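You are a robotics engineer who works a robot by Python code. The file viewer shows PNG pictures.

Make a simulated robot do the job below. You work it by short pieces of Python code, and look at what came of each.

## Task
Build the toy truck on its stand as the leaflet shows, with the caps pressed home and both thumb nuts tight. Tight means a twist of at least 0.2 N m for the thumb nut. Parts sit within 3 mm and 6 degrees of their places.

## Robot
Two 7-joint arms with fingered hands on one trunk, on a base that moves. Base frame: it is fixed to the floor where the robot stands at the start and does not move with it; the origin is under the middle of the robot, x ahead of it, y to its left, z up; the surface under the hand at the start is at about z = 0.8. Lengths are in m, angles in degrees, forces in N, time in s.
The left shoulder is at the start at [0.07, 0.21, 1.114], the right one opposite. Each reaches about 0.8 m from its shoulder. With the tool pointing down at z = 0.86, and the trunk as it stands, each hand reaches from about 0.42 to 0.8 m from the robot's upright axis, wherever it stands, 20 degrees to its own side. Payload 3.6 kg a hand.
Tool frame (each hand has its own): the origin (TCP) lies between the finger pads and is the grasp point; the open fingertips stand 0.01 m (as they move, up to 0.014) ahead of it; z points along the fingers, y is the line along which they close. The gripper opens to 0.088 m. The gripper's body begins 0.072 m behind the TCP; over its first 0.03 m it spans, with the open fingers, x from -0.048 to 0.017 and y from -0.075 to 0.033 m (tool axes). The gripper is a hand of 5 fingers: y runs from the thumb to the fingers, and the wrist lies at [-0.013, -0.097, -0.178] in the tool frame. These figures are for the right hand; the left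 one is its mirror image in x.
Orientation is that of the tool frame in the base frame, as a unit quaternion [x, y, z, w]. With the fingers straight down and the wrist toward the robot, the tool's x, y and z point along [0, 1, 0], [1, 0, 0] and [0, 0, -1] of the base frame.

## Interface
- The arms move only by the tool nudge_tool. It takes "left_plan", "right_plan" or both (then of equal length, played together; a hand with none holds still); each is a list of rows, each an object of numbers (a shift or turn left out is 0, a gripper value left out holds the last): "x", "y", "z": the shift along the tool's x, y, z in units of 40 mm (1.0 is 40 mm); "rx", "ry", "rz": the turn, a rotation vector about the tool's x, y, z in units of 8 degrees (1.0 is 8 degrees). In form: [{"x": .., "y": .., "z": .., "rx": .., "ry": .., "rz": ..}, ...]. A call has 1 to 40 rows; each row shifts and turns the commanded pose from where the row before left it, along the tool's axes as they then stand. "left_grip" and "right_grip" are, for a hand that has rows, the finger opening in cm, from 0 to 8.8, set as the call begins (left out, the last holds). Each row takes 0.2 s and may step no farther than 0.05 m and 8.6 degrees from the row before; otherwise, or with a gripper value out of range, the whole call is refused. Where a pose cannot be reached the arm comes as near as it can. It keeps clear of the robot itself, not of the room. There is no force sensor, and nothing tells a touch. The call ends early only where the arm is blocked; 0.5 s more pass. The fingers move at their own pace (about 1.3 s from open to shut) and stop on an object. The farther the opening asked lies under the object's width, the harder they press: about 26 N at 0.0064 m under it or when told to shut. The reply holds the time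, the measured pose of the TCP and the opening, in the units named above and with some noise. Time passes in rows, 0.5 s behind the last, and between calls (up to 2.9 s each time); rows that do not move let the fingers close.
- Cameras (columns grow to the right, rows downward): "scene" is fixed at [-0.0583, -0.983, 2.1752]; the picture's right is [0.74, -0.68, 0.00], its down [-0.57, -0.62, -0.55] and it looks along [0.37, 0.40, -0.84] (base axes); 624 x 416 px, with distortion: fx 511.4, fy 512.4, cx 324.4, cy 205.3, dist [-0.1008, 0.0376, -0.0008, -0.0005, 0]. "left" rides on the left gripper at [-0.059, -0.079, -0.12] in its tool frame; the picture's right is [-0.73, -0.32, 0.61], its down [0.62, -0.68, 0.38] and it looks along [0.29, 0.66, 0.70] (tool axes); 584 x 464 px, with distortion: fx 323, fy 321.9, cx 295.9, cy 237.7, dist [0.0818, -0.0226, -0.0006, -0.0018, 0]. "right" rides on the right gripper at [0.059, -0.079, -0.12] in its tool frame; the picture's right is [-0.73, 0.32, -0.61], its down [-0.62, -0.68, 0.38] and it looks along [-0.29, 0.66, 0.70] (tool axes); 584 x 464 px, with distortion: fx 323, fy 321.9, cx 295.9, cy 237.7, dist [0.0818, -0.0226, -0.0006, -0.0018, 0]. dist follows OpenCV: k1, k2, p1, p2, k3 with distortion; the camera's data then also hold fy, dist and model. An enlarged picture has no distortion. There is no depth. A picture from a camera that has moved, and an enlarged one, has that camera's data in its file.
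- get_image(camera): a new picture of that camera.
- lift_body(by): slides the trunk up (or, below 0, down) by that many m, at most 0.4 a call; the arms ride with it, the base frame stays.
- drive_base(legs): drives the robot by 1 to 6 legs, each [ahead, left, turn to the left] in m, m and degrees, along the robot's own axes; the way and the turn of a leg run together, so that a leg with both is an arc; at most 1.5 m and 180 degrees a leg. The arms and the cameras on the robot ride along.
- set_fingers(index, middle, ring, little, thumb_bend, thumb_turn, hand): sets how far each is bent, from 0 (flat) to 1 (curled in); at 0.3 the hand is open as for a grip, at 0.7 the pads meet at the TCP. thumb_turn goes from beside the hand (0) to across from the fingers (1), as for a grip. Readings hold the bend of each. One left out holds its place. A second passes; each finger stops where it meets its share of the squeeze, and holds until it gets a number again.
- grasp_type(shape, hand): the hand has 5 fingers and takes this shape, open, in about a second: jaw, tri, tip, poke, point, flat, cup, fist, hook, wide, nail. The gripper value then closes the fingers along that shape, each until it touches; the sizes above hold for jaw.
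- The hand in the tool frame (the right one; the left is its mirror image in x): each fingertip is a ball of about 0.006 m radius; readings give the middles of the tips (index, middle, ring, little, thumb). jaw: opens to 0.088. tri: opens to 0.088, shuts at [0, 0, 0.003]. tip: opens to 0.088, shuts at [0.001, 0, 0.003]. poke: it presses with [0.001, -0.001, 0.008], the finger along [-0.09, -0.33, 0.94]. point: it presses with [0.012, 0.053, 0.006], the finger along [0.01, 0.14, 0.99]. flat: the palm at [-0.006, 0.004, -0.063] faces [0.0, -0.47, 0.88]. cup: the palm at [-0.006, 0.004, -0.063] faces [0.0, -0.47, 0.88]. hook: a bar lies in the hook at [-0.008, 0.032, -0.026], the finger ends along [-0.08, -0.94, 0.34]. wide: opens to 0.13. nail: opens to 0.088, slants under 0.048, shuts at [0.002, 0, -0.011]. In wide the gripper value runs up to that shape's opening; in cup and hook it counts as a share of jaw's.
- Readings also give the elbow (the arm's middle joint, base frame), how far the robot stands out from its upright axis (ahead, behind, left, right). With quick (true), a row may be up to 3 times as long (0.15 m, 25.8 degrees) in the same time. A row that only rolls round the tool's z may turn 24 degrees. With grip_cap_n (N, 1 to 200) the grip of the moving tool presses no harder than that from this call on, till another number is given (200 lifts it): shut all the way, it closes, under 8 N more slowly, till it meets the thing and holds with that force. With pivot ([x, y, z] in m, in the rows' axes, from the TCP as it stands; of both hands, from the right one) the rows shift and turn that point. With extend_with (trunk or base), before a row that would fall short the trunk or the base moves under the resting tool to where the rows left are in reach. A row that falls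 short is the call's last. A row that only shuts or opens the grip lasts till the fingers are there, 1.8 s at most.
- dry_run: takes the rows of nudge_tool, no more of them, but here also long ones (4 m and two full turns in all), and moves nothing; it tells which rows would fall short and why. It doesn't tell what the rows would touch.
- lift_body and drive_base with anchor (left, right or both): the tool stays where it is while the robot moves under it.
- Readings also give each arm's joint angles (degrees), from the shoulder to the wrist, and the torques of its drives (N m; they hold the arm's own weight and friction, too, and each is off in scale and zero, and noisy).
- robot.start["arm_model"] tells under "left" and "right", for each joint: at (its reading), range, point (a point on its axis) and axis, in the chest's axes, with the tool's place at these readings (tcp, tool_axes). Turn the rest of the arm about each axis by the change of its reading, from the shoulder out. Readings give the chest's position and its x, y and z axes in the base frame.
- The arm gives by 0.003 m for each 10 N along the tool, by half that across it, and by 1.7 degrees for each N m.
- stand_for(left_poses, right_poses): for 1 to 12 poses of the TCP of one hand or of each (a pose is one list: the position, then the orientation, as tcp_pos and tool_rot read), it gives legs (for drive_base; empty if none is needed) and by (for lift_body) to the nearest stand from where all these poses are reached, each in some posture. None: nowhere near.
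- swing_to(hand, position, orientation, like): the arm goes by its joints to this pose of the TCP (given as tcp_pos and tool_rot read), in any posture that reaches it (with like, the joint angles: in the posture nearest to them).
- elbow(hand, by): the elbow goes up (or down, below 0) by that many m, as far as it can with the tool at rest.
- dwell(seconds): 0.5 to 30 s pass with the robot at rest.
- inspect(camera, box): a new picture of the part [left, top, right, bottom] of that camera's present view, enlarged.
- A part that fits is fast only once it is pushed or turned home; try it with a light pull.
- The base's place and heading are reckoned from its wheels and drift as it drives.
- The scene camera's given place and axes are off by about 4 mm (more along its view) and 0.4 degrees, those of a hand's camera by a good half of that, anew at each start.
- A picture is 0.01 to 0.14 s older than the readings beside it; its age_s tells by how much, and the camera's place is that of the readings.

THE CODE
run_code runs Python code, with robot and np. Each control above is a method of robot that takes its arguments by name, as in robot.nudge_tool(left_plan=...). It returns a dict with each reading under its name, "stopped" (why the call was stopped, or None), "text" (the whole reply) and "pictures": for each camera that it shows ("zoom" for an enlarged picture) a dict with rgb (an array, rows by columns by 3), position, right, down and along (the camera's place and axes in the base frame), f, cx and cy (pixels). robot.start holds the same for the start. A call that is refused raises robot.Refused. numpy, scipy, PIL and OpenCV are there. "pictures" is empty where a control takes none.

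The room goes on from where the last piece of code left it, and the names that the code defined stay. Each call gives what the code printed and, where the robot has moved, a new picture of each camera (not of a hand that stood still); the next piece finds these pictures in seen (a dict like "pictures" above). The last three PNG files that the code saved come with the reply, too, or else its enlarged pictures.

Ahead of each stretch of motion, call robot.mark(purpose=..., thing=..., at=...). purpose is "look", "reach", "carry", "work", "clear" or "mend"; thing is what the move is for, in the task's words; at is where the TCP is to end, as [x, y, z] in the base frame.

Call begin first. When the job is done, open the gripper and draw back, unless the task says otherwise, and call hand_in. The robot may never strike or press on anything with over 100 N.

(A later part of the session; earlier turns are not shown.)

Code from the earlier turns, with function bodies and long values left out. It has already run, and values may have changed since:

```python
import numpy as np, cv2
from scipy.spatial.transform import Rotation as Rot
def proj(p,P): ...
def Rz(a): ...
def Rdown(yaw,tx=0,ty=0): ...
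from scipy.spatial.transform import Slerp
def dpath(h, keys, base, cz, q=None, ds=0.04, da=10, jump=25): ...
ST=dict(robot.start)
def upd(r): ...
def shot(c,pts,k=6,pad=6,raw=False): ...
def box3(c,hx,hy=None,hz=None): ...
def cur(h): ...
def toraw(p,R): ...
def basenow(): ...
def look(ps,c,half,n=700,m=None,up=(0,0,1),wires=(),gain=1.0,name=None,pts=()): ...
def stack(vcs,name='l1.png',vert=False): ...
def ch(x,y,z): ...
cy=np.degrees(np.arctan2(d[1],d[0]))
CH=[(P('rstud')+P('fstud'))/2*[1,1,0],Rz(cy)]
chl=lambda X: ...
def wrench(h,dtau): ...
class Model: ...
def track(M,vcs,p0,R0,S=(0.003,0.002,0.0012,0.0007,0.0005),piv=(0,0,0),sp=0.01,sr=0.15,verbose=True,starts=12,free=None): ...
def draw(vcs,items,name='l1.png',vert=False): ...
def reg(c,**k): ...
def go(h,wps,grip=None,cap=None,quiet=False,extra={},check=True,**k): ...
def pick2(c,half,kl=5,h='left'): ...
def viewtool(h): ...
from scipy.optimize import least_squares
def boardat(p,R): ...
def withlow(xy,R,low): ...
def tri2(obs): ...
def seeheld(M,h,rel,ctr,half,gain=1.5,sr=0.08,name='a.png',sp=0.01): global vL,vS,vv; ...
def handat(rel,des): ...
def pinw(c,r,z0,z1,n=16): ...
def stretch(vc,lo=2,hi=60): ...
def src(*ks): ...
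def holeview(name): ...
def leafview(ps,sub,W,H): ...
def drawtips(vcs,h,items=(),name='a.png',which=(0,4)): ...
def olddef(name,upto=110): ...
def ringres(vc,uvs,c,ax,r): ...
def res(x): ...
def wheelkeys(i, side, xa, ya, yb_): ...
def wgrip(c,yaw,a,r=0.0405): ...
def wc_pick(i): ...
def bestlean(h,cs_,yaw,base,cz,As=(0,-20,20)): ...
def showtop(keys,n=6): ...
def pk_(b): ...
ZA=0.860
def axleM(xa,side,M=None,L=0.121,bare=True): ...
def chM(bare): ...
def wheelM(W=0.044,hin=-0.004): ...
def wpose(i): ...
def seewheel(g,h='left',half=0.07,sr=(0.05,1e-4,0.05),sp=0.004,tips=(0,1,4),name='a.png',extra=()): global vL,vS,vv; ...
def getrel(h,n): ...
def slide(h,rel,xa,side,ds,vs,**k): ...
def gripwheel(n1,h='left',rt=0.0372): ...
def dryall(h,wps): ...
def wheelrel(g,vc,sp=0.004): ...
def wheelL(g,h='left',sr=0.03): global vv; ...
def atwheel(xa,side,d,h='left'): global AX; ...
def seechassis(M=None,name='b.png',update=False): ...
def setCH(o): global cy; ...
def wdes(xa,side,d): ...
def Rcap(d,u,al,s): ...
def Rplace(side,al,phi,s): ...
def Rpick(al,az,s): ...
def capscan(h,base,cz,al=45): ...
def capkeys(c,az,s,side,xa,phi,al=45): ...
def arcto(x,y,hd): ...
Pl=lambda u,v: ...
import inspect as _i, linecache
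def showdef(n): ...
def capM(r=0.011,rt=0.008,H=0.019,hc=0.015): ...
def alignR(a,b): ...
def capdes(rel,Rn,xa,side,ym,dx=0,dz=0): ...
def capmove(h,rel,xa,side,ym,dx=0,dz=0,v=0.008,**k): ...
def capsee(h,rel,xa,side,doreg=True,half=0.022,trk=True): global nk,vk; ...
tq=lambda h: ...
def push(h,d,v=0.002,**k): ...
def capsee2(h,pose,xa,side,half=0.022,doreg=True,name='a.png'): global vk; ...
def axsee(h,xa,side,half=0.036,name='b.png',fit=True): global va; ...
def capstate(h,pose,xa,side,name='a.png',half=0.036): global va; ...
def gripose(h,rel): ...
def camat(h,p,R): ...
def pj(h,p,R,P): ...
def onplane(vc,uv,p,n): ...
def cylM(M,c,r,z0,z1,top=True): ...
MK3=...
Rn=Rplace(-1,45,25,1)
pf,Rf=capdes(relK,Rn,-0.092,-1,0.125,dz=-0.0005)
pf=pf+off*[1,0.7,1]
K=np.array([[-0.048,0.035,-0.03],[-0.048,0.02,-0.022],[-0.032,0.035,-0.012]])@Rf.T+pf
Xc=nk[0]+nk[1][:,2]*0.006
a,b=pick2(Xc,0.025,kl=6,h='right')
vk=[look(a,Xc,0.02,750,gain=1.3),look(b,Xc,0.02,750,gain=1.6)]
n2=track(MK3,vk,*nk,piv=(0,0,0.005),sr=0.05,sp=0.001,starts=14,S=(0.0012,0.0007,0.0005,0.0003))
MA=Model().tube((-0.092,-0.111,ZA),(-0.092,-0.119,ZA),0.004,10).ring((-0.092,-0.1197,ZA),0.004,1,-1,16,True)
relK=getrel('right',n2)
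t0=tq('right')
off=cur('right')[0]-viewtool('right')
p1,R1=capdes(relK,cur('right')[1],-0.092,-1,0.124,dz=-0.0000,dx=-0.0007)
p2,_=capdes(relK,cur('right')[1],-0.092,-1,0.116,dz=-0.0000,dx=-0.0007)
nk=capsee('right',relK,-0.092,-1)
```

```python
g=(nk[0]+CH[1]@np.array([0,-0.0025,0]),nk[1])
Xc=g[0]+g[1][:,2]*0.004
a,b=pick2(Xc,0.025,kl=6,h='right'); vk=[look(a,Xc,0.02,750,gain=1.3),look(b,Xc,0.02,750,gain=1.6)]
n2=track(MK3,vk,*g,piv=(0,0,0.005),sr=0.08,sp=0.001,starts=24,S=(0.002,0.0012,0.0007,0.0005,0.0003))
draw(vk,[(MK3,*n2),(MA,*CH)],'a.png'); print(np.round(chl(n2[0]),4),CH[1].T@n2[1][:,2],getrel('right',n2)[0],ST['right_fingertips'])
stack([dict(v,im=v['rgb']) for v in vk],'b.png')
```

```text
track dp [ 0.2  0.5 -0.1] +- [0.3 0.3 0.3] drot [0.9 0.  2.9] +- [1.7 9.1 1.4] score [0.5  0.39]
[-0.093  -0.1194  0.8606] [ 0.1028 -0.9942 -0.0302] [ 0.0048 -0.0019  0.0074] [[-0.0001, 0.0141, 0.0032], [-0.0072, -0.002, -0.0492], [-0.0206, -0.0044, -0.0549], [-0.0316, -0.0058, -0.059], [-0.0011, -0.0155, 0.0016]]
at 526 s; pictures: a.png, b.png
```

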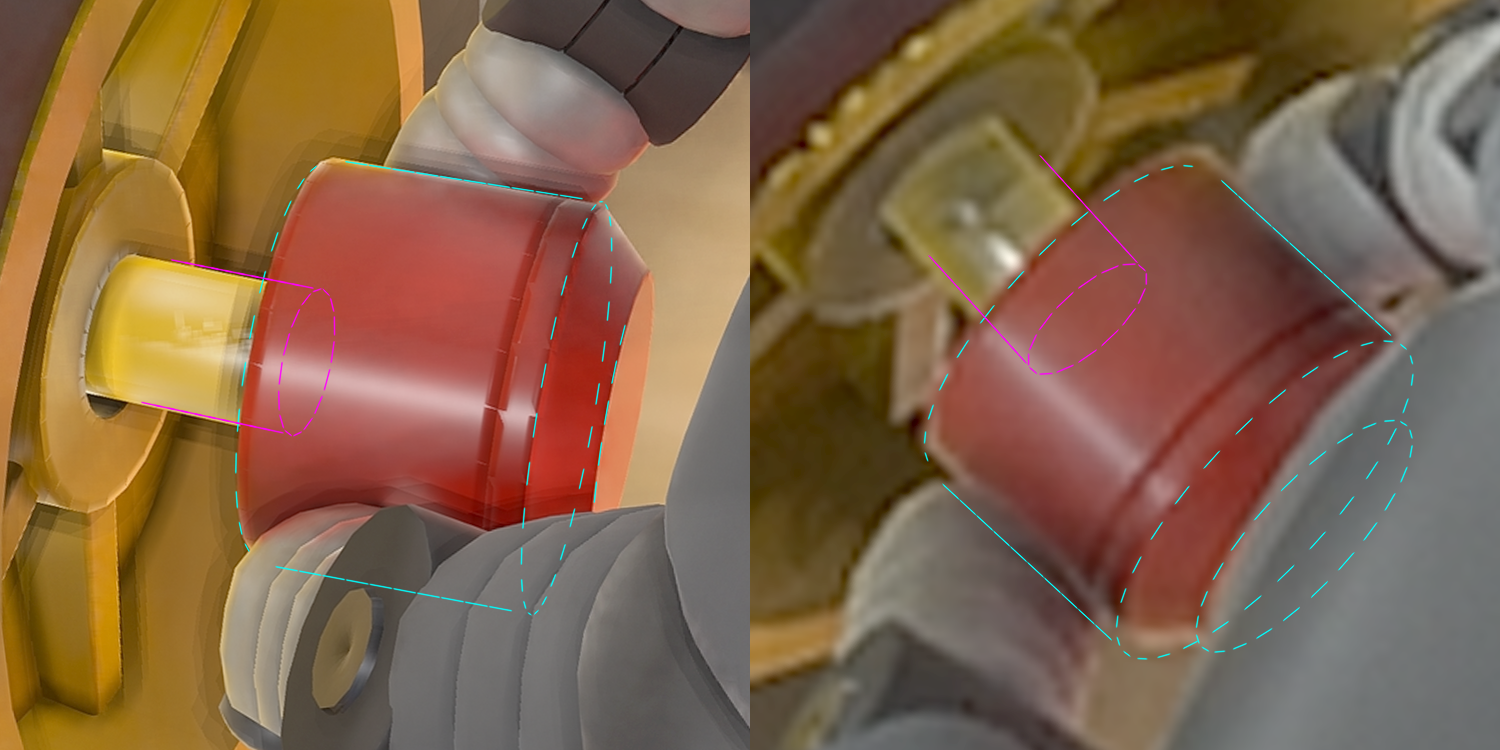

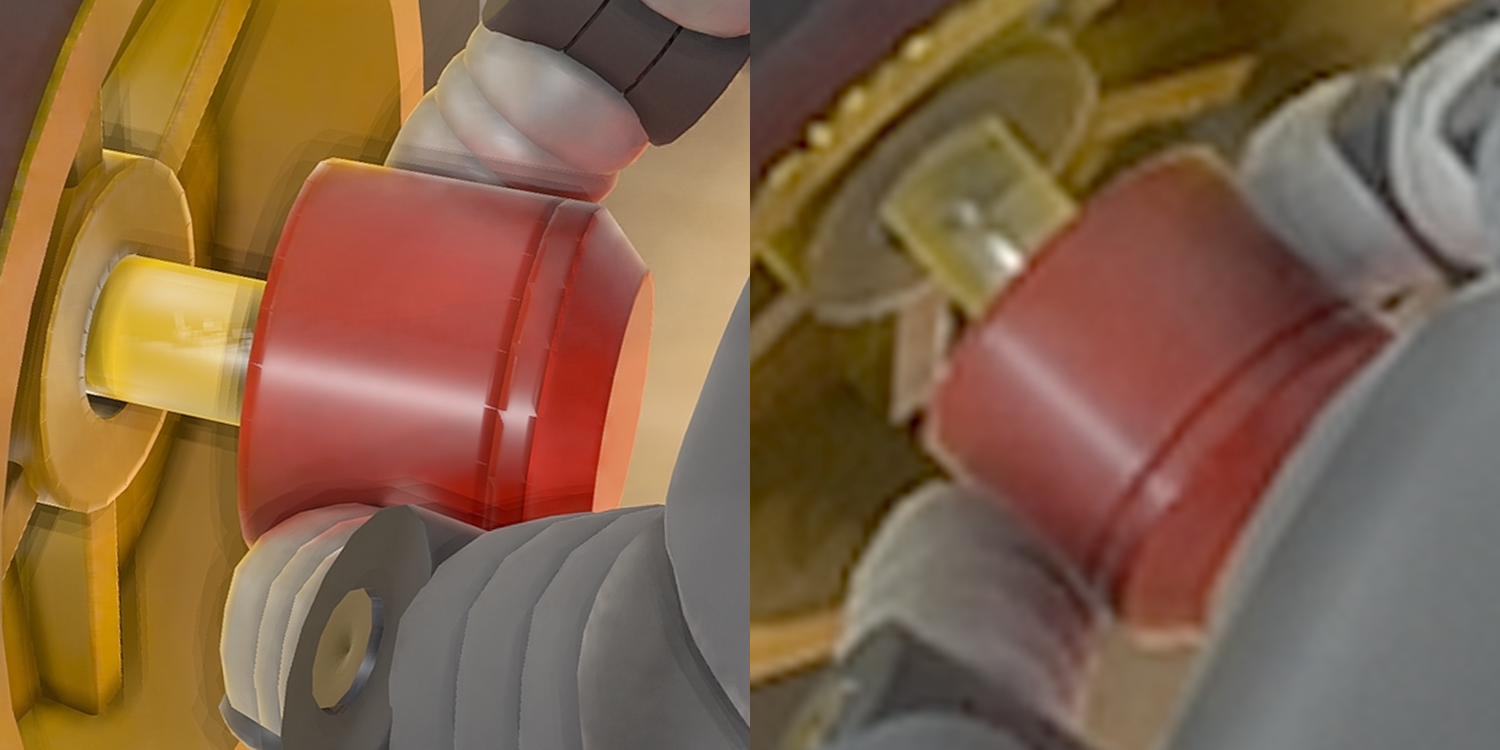

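```python
robot.mark(purpose='mend',thing='fourth red cap caught on the axle tip',at=[float(v) for v in toraw(*capdes(relK,Rn,-0.092,-1,0.109))[0]])
p0,R0=cur('right'); piv=ch(-0.0925,-0.120,ZA); Rd=Rz(-3.5)
go('right',[(piv+Rd@(p0-piv)+CH[1]@np.array([-0.0013,-0.0035,0]),Rd@R0,0.002,2)],win=1.0,check=False)
print('force',wrench('right',tq('right')-t0),ST['right_fingertips'])
reg('right')
g=(n2[0]+CH[1]@np.array([-0.0005,-0.001,0]),Rz(-5)@n2[1]); Xc=g[0]+g[1][:,2]*0.004
a,b=pick2(Xc,0.025,kl=6,h='right'); vk=[look(a,Xc,0.02,750,gain=1.3),look(b,Xc,0.02,750,gain=1.6)]
n2=track(MK3,vk,*g,piv=(0,0,0.005),sr=0.08,sp=0.001,starts=24,S=(0.002,0.0012,0.0007,0.0005,0.0003))
draw(vk,[(MK3,*n2),(MA,*CH)],'a.png'); print(np.round(chl(n2[0]),4),CH[1].T@n2[1][:,2],getrel('right',n2)[0],ST['right_fingertips'])
```

```text
right t 527.3 at [ 0.394  -0.3946  0.863 ] err mm [ 1.3  0.3 -0.6] deg [-0.15  0.32 -0.01] grip 0.0164 q [-43.7, 40.8, 8.5, 83.0, -10.3, 40.1, 81.8] cz 1.3307
force [ 0.   0.2 -0.2] [[0.001, 0.0147, 0.0035], [-0.0072, -0.002, -0.0492], [-0.0206, -0.0044, -0.0549], [-0.0316, -0.0058, -0.059], [-0.0003, -0.015, 0.0024]]
_tmp 206 leaflet points
reg right [ 0.61  0.72 -1.18 -0.03  0.06 -0.04] cost 5.7
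track dp [-0.7  0.3  0.1] +- [0.3 0.2 0.3] drot [-4.2 -0.1  0.8] +- [1.2 9.2 1.1] score [0.57 0.37]
[-0.0943 -0.1201  0.8604] [ 0.0293 -0.9987  0.0425] [ 0.0053 -0.0021  0.0087] [[0.001, 0.0147, 0.0035], [-0.0072, -0.002, -0.0492], [-0.0206, -0.0044, -0.0549], [-0.0316, -0.0058, -0.059], [-0.0003, -0.015, 0.0024]]
at 527 s; pictures: scene, right, a.png
```

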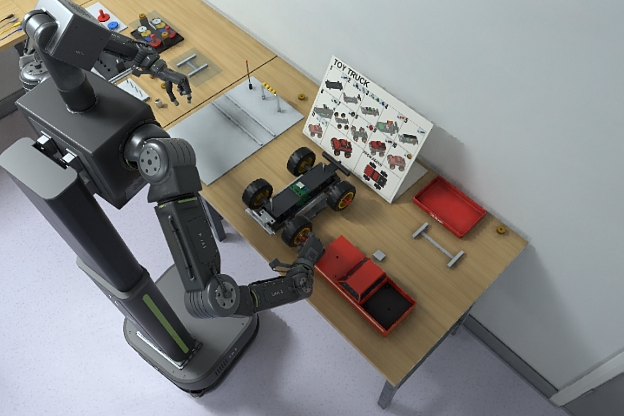

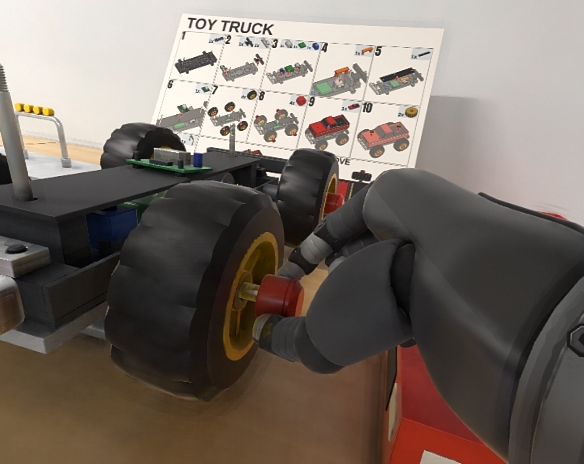

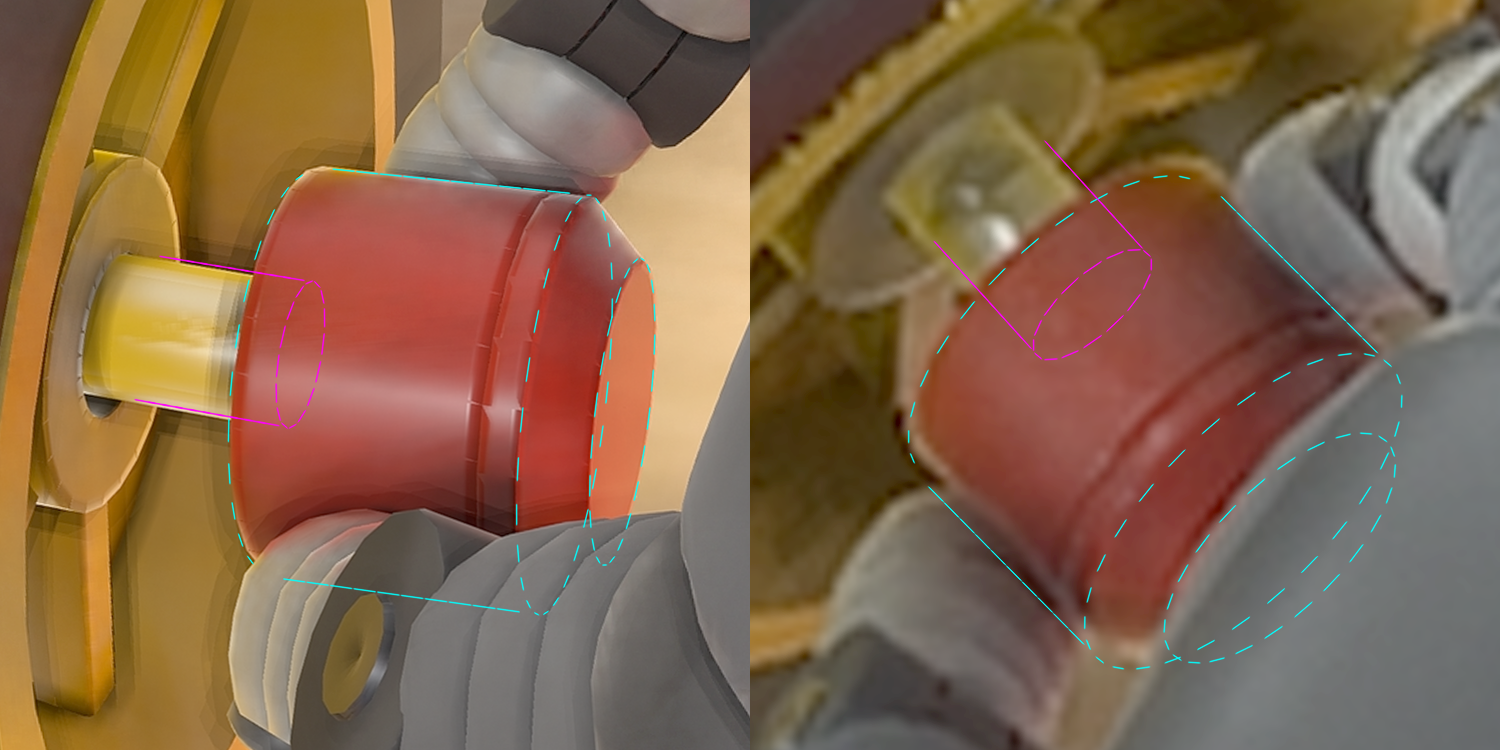

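```python
p0,R0=cur('right'); piv=ch(-0.0935,-0.120,ZA)
ax=n2[1][:,2]; Rd=Rot.from_rotvec(0.8*Rot.from_matrix(alignR(ax,-CH[1][:,1])).as_rotvec()).as_matrix()
p1=piv+Rd@(p0-piv)+CH[1]@np.array([0.0009,-0.0003,0.0005])
go('right',[(p1,Rd@R0,0.001,1.5),(p1+CH[1]@np.array([0,0.0045,0]),Rd@R0,0.0015)],win=0.6,check=False)
print('force',wrench('right',tq('right')-t0),ST['right_fingertips'])
reg('right')
g=(ch(-0.0927,-0.117,ZA+0.0005),Rd@n2[1]); Xc=g[0]+g[1][:,2]*0.004
a,b=pick2(Xc,0.025,kl=6,h='right'); vk=[look(a,Xc,0.02,750,gain=1.3),look(b,Xc,0.02,750,gain=1.6)]
n2=track(MK3,vk,*g,piv=(0,0,0.005),sr=0.08,sp=0.002,starts=24,S=(0.002,0.0012,0.0007,0.0005,0.0003))
draw(vk,[(MK3,*n2),(MA,*CH)],'a.png'); print(np.round(chl(n2[0]),4),CH[1].T@n2[1][:,2],getrel('right',n2)[0],ST['right_fingertips'])
```

```text
right t 528.9 at [ 0.3935 -0.3911  0.8634] err mm [ 0.2 -0.3 -0.4] deg [-0.32  0.26  0.21] grip 0.0164 q [-42.9, 38.7, 9.4, 82.7, -11.9, 40.7, 83.6] cz 1.332
force [-0.2 -0.1  0.1] [[0.0012, 0.0142, 0.004], [-0.0072, -0.002, -0.0492], [-0.0206, -0.0044, -0.0549], [-0.0316, -0.0058, -0.059], [-0.0003, -0.015, 0.0024]]
_tmp 206 leaflet points
reg right [ 0.86  0.46 -0.31 -0.    0.08  0.05] cost 3.6
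track dp [-0.4  1.2  0.2] +- [0.3 0.2 0.3] drot [-0.8 -0.  -0.2] +- [1.  9.2 1. ] score [0.59 0.45]
[-0.0931 -0.1158  0.8607] [ 0.0032 -0.9998  0.0221] [ 0.0048 -0.0015  0.0097] [[0.0012, 0.0142, 0.004], [-0.0072, -0.002, -0.0492], [-0.0206, -0.0044, -0.0549], [-0.0316, -0.0058, -0.059], [-0.0003, -0.015, 0.0024]]
at 529 s; pictures: scene, right, a.png
```

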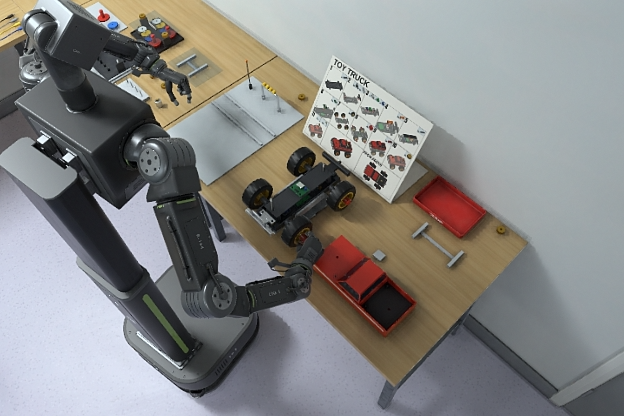

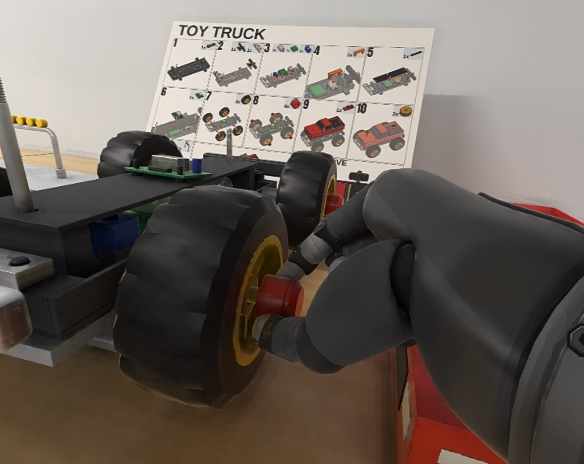

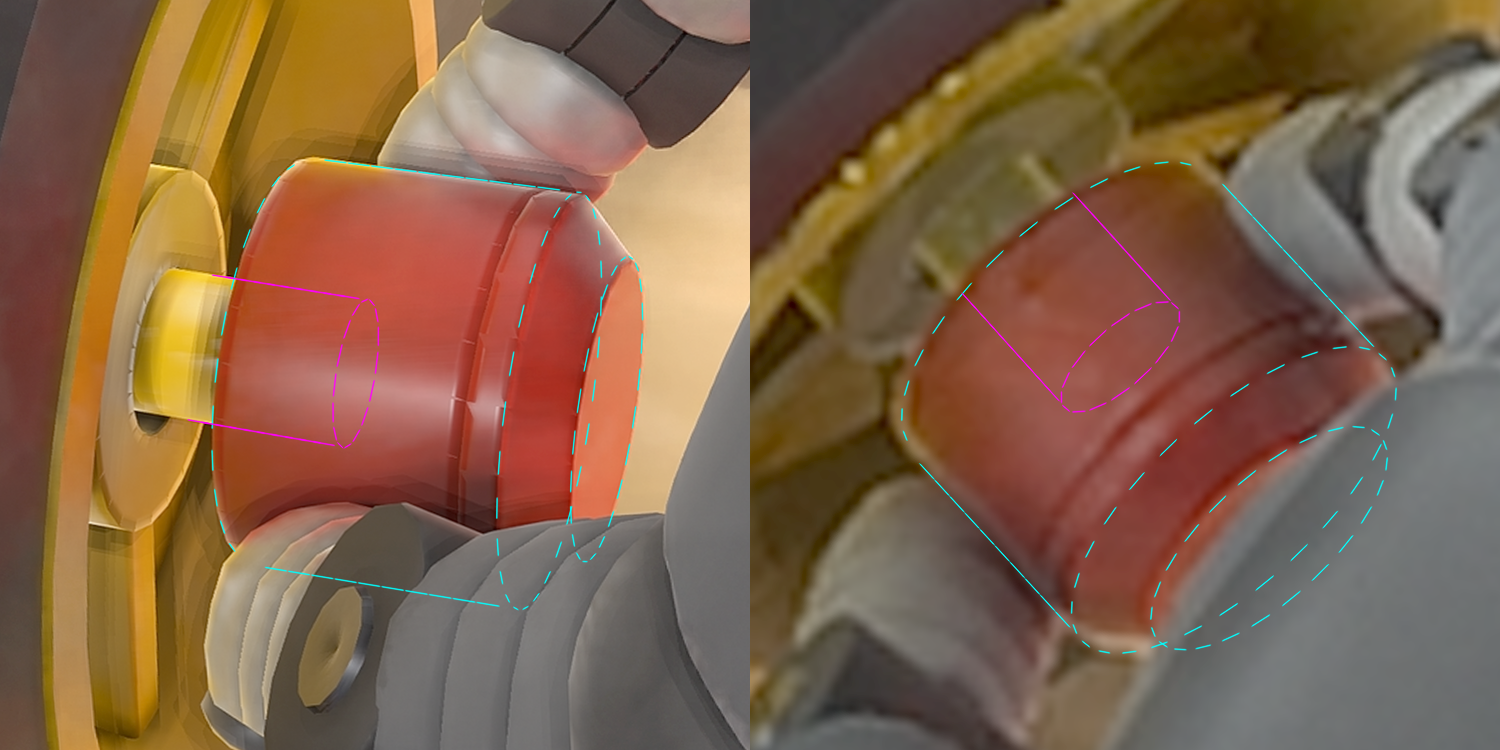

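```python
robot.mark(purpose='work',thing='fourth red cap onto the front axle',at=[float(v) for v in toraw(*capdes(relK,Rn,-0.092,-1,0.109))[0]])
push('right',[0,0.0175,0],v=0.0025,cap=20)
print('force',wrench('right',tq('right')-t0),np.round(tq('right')-t0,2),ST['right_fingertips'])
g=(ch(-0.092,-0.108,ZA),n2[1])
nk=capstate('right',g,-0.092,-1)
```

```text
right t 530.9 at [ 0.3936 -0.3805  0.8641] err mm [ 0.4 -7.2  0.3] deg [-0.24  0.33 -0.01] grip 0.0156 q [-43.1, 37.9, 8.8, 84.9, -12.1, 38.4, 83.0] cz 1.3316
force [ 0.8 10.  -1.3] [ 1.02 -1.54 -2.7   3.06 -0.61  1.09  0.1 ] [[0.0001, 0.0135, 0.0031], [-0.0072, -0.002, -0.0492], [-0.0206, -0.0044, -0.0549], [-0.0316, -0.0058, -0.059], [-0.0023, -0.0137, 0.0026]]
_tmp 201 leaflet points
reg right [ 1.46  1.07 -0.92 -0.06  0.13 -0.01] cost 10.7
rim [-0.0922 -0.1149  0.8594] cap end [-0.0921 -0.1268  0.86  ] axis [-0.002 -1.    -0.   ] sticks out 11.9 | hand [-0.0933 -0.1149  0.8636] cmd [-0.0923 -0.1059  0.8638]
at 531 s; pictures: scene, right, a.png
```

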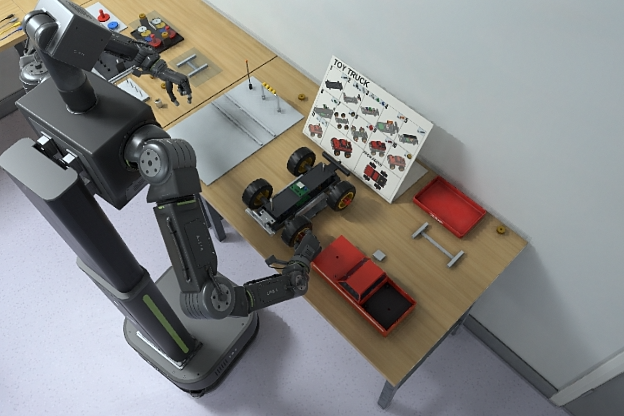

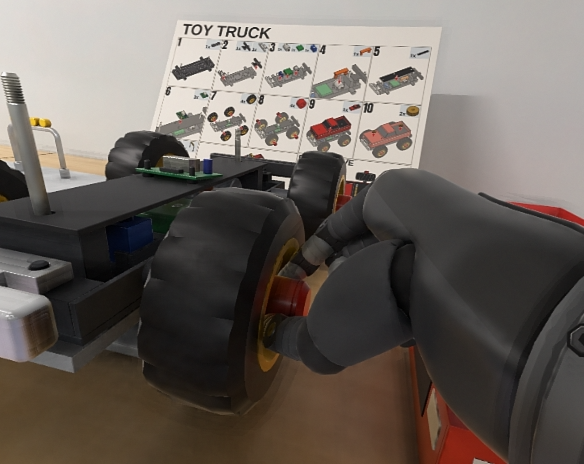

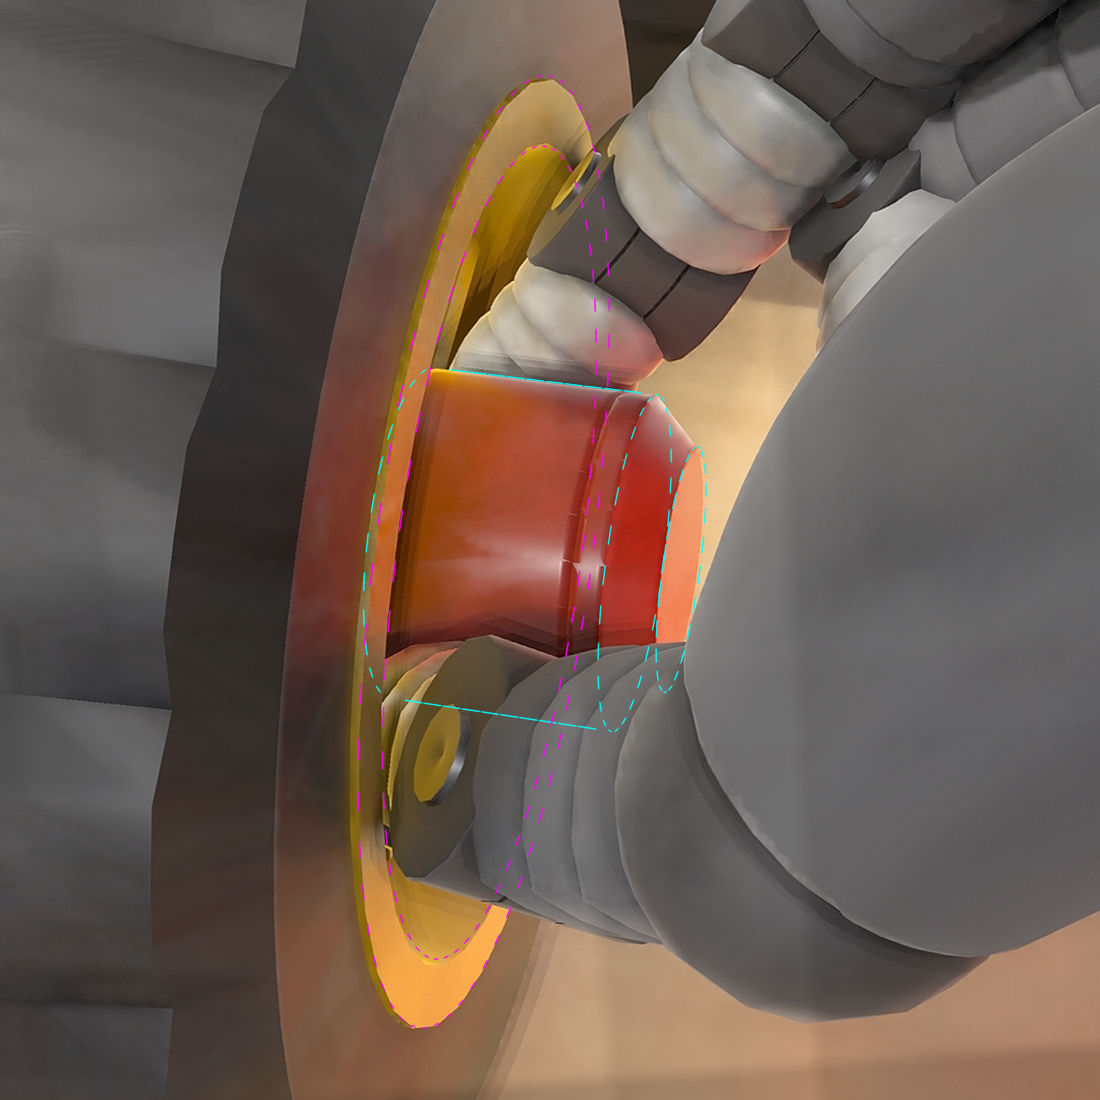

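```python
push('right',[0,0.0025,0],v=0.002)
print('force',wrench('right',tq('right')-t0),np.round(tq('right')-t0,2))
nk=capstate('right',nk,-0.092,-1,name='b.png')
push('right',[0,-0.0195,0],v=0.004)
print('force',wrench('right',tq('right')-t0),np.round(tq('right')-t0,2))
nk=capstate('right',nk,-0.092,-1)
```

```text
right t 531.9 at [ 0.3931 -0.3788  0.8638] err mm [-0.1 -8.  -0. ] deg [-0.44  0.35 -0.31] grip 0.015 q [-43.4, 37.7, 8.9, 85.7, -12.1, 37.7, 82.8] cz 1.3321
force [ 1.9 15.7 -1.1] [ 2.82 -2.16 -4.52  4.53 -0.77  1.87  0.26]
_tmp 199 leaflet points
reg right [ 0.2   0.63  0.19 -0.08  0.05 -0.04] cost 2.9
rim [-0.0923 -0.115   0.8593] cap end [-0.0921 -0.1268  0.8599] axis [-0.002 -1.    -0.003] sticks out 11.8 | hand [-0.0938 -0.1131  0.8644] cmd [-0.0923 -0.1034  0.8638]
right t 533.5 at [ 0.394  -0.3861  0.8628] err mm [ 0.7  4.2 -1. ] deg [-0.23  0.15  0.27] grip 0.0147 q [-42.7, 38.6, 8.8, 82.9, -11.7, 40.4, 83.2] cz 1.3304
force [ 0.2 -5.1  1.6] [ 0.3   1.15  1.93 -1.41  0.4  -0.45  0.09]
_tmp 204 leaflet points
reg right [ 0.35  0.65 -0.86 -0.    0.03  0.08] cost 4.3
rim [-0.0919 -0.1167  0.8597] cap end [-0.0919 -0.1295  0.8603] axis [ 0.006 -1.    -0.003] sticks out 12.8 | hand [-0.0925 -0.1218  0.8636] cmd [-0.0923 -0.1229  0.8638]
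at 533 s; pictures: scene, right, left, b.png, a.png
```

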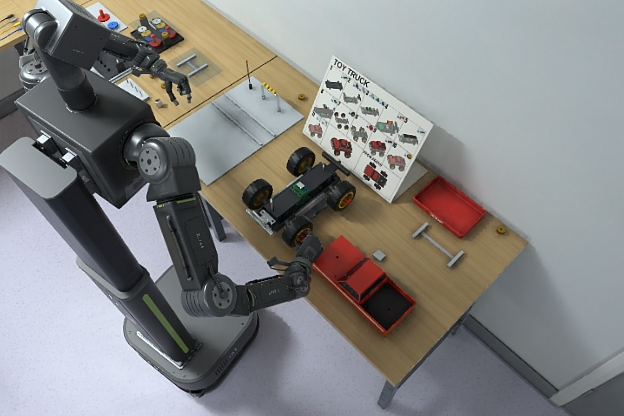

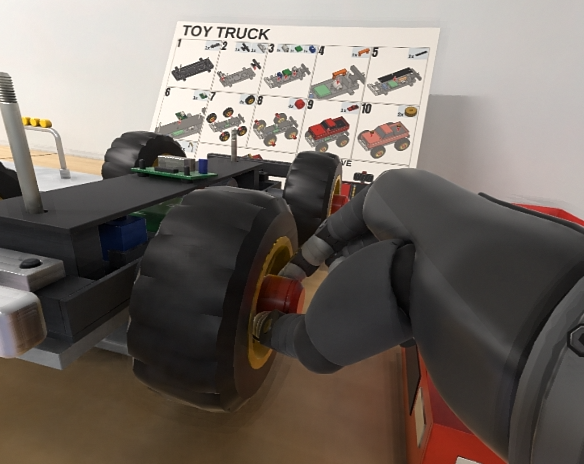

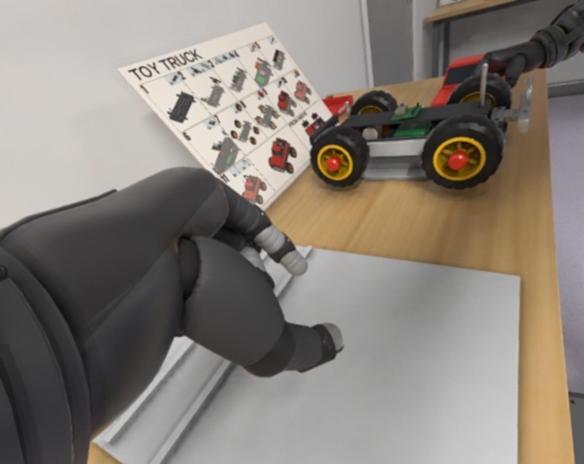

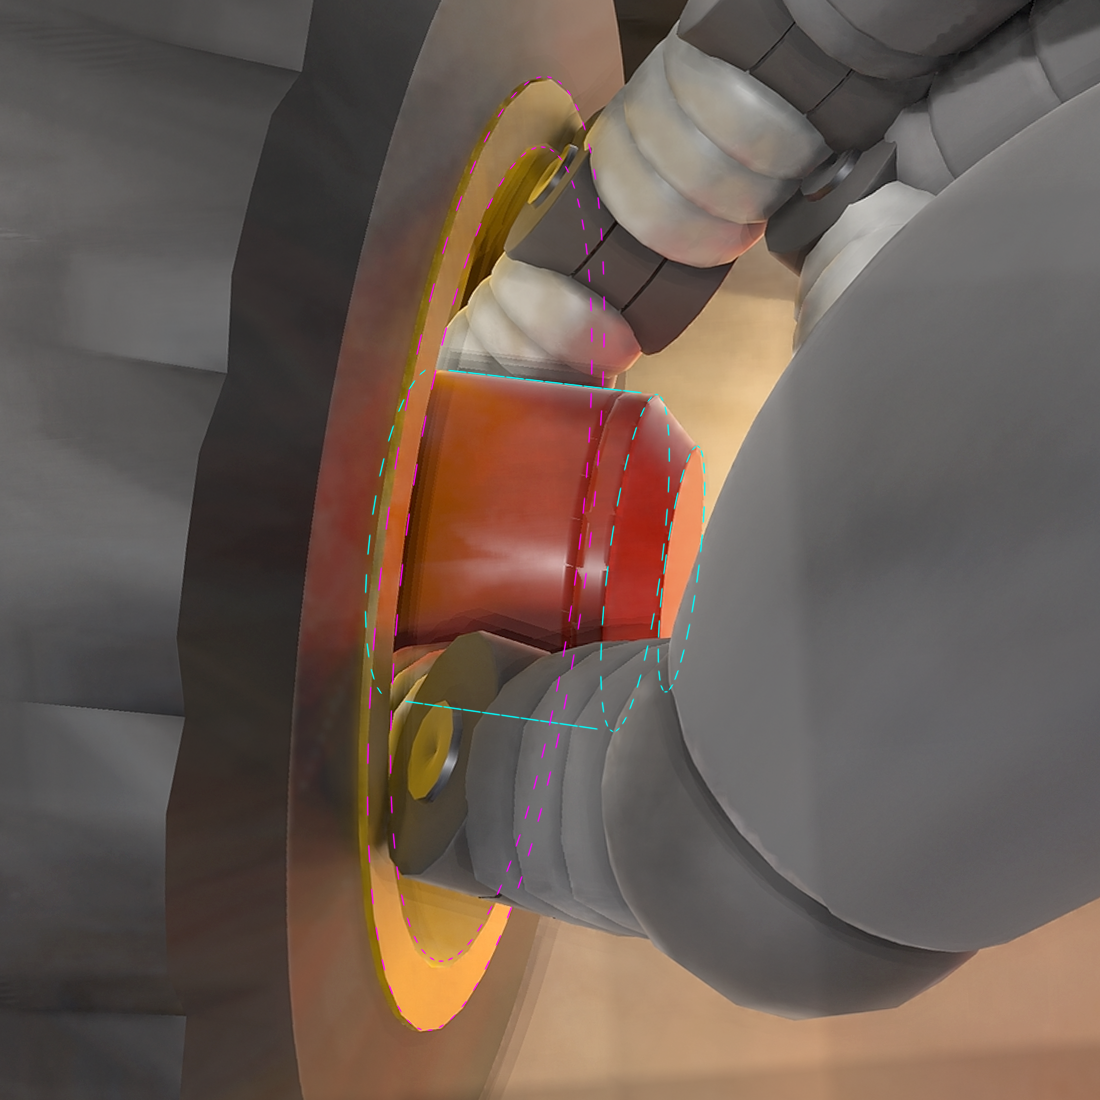

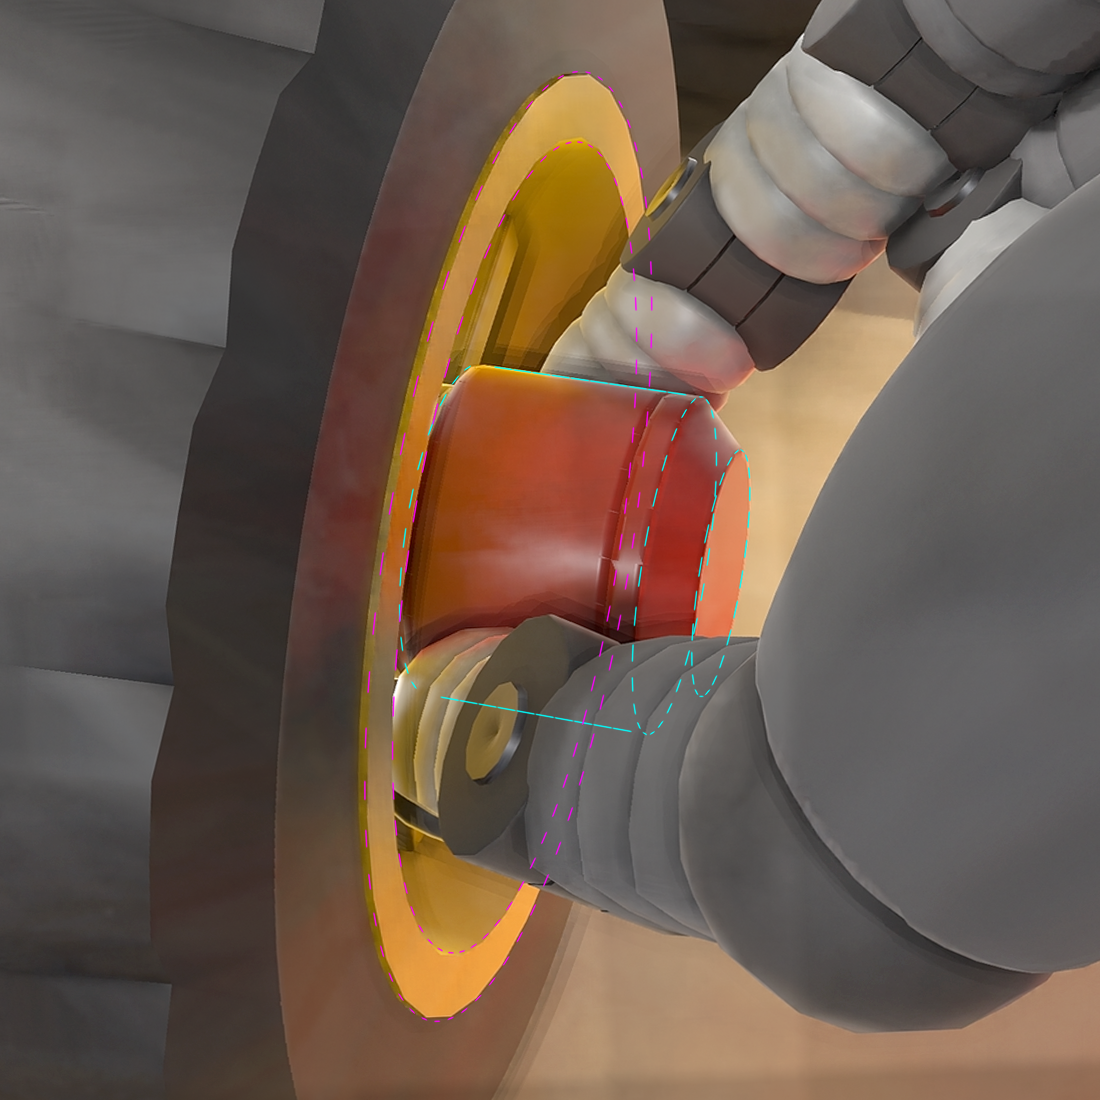

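```python
Xb=np.array([0.428,-0.603,0.84])
sB=shot('scene',box3(Xb,0.08,0.17,0.05),k=6)
vb=look(sB,Xb,0.17,1500,1400,gain=1.5); stack([vb],'a.png')
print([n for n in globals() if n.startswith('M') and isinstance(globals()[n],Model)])
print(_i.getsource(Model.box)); print([m for m in dir(Model) if not m.startswith('_')])
```

```text
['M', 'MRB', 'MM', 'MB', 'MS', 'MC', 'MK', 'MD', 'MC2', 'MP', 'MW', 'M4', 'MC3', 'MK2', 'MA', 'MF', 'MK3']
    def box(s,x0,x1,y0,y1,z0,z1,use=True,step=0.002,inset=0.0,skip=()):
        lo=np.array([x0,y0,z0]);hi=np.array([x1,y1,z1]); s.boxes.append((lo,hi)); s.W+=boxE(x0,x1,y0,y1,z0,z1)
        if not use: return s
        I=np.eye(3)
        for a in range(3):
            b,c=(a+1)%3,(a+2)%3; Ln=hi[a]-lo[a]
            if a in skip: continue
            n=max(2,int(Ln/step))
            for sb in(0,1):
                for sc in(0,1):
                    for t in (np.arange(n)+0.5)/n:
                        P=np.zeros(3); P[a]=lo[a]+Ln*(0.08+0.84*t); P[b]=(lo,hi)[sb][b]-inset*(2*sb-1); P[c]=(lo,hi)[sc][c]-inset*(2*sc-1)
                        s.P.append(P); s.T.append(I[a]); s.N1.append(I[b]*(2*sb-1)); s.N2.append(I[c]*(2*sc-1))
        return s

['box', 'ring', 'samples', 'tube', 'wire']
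at 533 s; pictures: a.png
```

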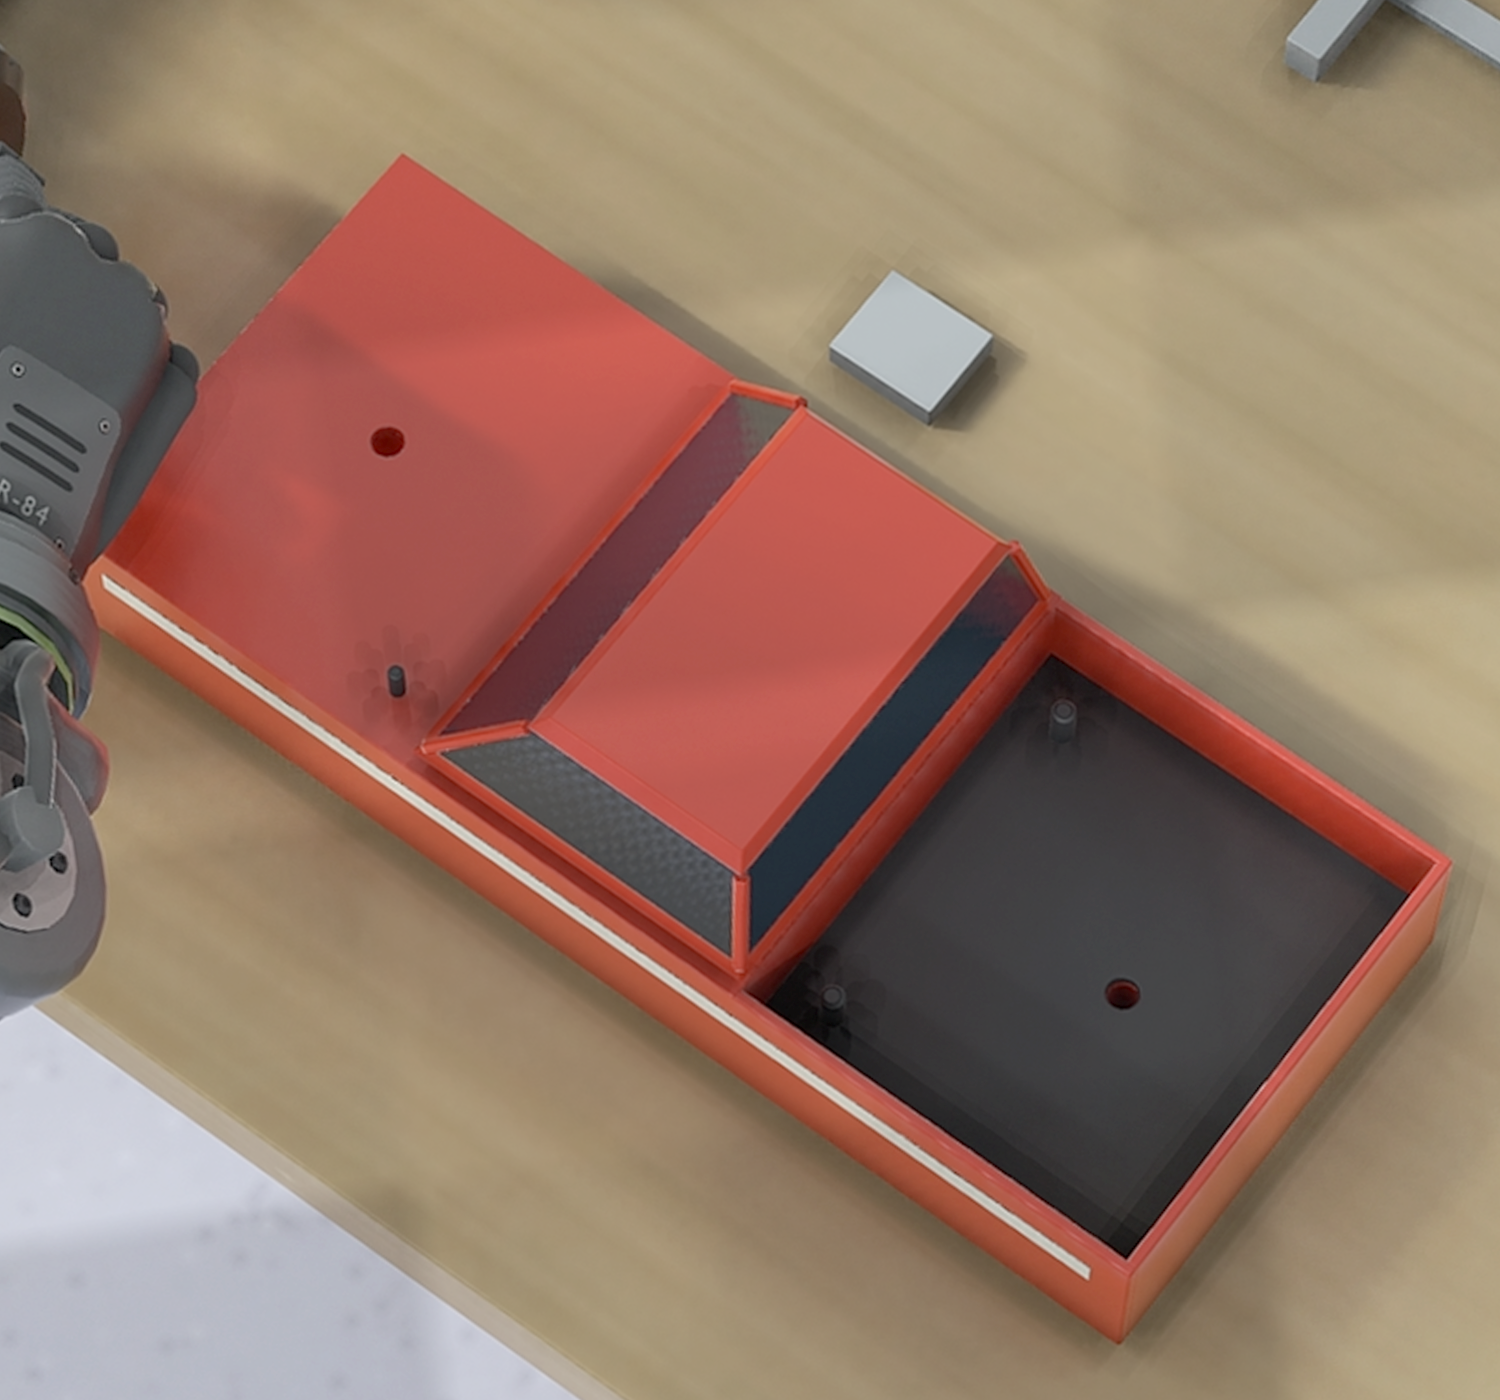

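```python
names=['x0','y0','yaw','xf','xr','W','H','zb','cxf','cxr','cw','cz','rxf','rxr','rw','rz','ax','ay','az','px','py','pz']
x0=np.array([0.428,-0.6035,-89.3,-0.149,0.149,0.0615,0.045,0.021,-0.048,0.04,0.057,0.047,-0.025,0.035,0.047,0.085,-0.064,-0.047,0.055,0.055,0.044,0.031])
def bodypts(x):
    d=dict(zip(names,x)); g=lambda k:d[k]
    P={'ff':(g('xf'),g('W'),g('H')),'rf':(g('xr'),g('W'),g('H')),'rn':(g('xr'),-g('W'),g('H')),'rnb':(g('xr'),-g('W'),0),'rfb':(g('xr'),g('W'),0),'fn':(g('xf'),-g('W'),g('H')),
       'h1':(-0.105,0,g('H')),'h2':(0.105,0,g('zb')),
       'cfn':(g('cxf'),-g('cw'),g('cz')),'crn':(g('cxr'),-g('cw'),g('cz')),'cff':(g('cxf'),g('cw'),g('cz')),'crf':(g('cxr'),g('cw'),g('cz')),
       'rfn_':(g('rxf'),-g('rw'),g('rz')),'rrn':(g('rxr'),-g('rw'),g('rz')),'rff':(g('rxf'),g('rw'),g('rz')),'rrf':(g('rxr'),g('rw'),g('rz')),
       'at':(g('ax'),g('ay'),g('az')),'ab':(g('ax'),g('ay'),g('H')),'pf':(g('px'),g('py'),g('pz')),'pn':(g('px'),-g('py'),g('pz')),'pfb':(g('px'),g('py'),g('zb'))}
    return P,np.array([g('x0'),g('y0'),0.7993]),Rz(g('yaw'))
OB={'ff':(403,153),'rf':(1452,861),'rn':(1131,1270),'rnb':(1121,1343),'rfb':(1433,937),'h1':(387,441),'h2':(1122,993),'cfn':(424,748),'crn':(740,968),'cff':(735,384),'crf':(1052,600),
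    'rfn_':(527,726),'rrn':(741,878),'rff':(803,402),'rrf':(1014,546),'at':(396,671),'ab':(397,693),'pf':(1064,711),'pn':(833,996),'pfb':(1062,736)}
def res(x):
    P,p,R=bodypts(x); return np.r_[np.concatenate([(proj(vb,p+R@np.array(P[k]))-np.array(uv))*0.227 for k,uv in OB.items()]),(x-x0)*np.where(np.arange(len(x))==2,0.01,20)]
s_=least_squares(res,x0); print(dict(zip(names,np.round(s_.x,4).tolist()))); print(np.round(s_.fun[:2*len(OB)].reshape(-1,2),1).tolist())
```

```text
{'x0': 0.4286, 'y0': -0.6028, 'yaw': -89.3638, 'xf': -0.1493, 'xr': 0.1501, 'W': 0.0612, 'H': 0.0451, 'zb': 0.0187, 'cxf': -0.0484, 'cxr': 0.0413, 'cw': 0.0575, 'cz': 0.05, 'rxf': -0.0237, 'rxr': 0.0355, 'rw': 0.0503, 'rz': 0.0809, 'ax': -0.0631, 'ay': -0.049, 'az': 0.0567, 'px': 0.0564, 'py': 0.0439, 'pz': 0.0315}
[[-0.0, 0.1], [-0.0, -0.2], [0.0, 0.6], [-0.1, -0.4], [-0.1, 0.3], [0.2, -0.4], [-0.1, 0.3], [0.0, -0.2], [0.5, 0.6], [-0.0, 0.2], [-0.6, -0.7], [-0.1, 0.2], [0.0, -0.3], [-0.1, 0.2], [0.2, -0.1], [-0.2, 0.0], [0.2, -0.0], [0.1, 0.1], [0.1, -0.1], [-0.0, -0.3]]
at 533 s; pictures: none, as the robot has not moved
```

```python
BX=dict(zip(names,s_.x)); PB=(np.array([BX['x0'],BX['y0'],0.7993]),Rz(BX['yaw']))
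Rg=Rdown(BX['yaw']+90); pg=PB[0]+PB[1]@np.array([-0.006,0,0.075])
base,cz=basenow()
pp=ch(-0.006,0,0.889+0.075); Rp=Rdown(cy+90)
m,qs=dpath('right',[(pg+[0,0,0.06],Rg),(pg,Rg),(pg+[0,0,0.12],Rg),(np.array([0.46,-0.45,1.05]),Rdown(45)),(pp+[0,0,0.085],Rp),(pp,Rp)],base,cz); print(m,qs)
p0,R0=cur('right'); p1=p0+CH[1]@np.array([0,0.004,0])
hov=pg+[0,0,0.05]
wps=[(p1+[0,-0.014,0.002],R0,0.008),(p1+[0,-0.035,0.045],R0,0.025),(np.array([0.42,-0.53,0.945]),Slerp([0,1],Rot.from_matrix([R0,Rg]))(0.7).as_matrix(),0.035),(hov,Rg,0.03)]
if dryall('right',wps+[(pg,Rg)]):
    robot.mark(purpose='clear',thing='fourth red cap',at=[float(v) for v in toraw(*wps[1][:2])[0]])
    push('right',[0,0.004,0],v=0.004,grip=0.031,cap=200)
    nk=capstate('right',nk,-0.092,-1,name='b.png')
    robot.mark(purpose='reach',thing='red body',at=[float(v) for v in toraw(pg,Rg)[0]])
    go('right',wps)
    upd(robot.grasp_type(shape='wide',hand='right')); print(ST['right_fingertips'],ST['right_grip_width'])
```

```text
28.796893523488013 [[  26.  103.  -88.   95.   82.    9.   19.]
 [  18.   93.  -86.   85.   87.   14.   14.]
 [  28.  112.  -85.  102.   42.    5.   59.]
 [  25.  111.  -64.  112.  -36.   24.  111.]
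 [  83.   81. -102.  113.  -65.   51.  119.]
 [  74.   74. -107.  105.  -63.   40.  109.]]
14 rows: every row is in reach | right fingertips at the last pose, as now bent (base frame): [[0.437, -0.598, 0.871], [0.421, -0.605, 0.923], [0.419, -0.619, 0.929], [0.418, -0.629, 0.933], [0.409, -0.597, 0.872]]
right t 535.5 at [ 0.394  -0.3859  0.863 ] err mm [ 0.7  0.4 -0.8] deg [-0.13  0.28  0.17] grip 0.0312 q [-42.8, 38.5, 8.9, 83.4, -11.6, 39.9, 83.2] cz 1.3312
_tmp 204 leaflet points
reg right [ 0.55  0.98 -1.03 -0.06  0.07 -0.03] cost 6.5
rim [-0.0919 -0.1167  0.8597] cap end [-0.0918 -0.1294  0.8603] axis [ 0.006 -1.    -0.003] sticks out 12.8 | hand [-0.0924 -0.1212  0.8638] cmd [-0.0923 -0.1189  0.8638]
right t 538.6 at [ 0.4303 -0.5955  0.9245] err mm [1.8 1.3 0.2] deg [ 0.24  0.24 -0.16] grip 0.0313 q [-60.5, 56.9, 37.2, 91.7, -98.2, 28.0, 164.9] cz 1.3328
[[0.0047, 0.0692, -0.0119], [-0.0092, 0.0659, -0.0085], [-0.0242, 0.0644, -0.0113], [-0.0384, 0.0589, -0.0238], [-0.0016, -0.07, -0.0118]] 0.1283
at 540 s; pictures: scene, right, b.png
```

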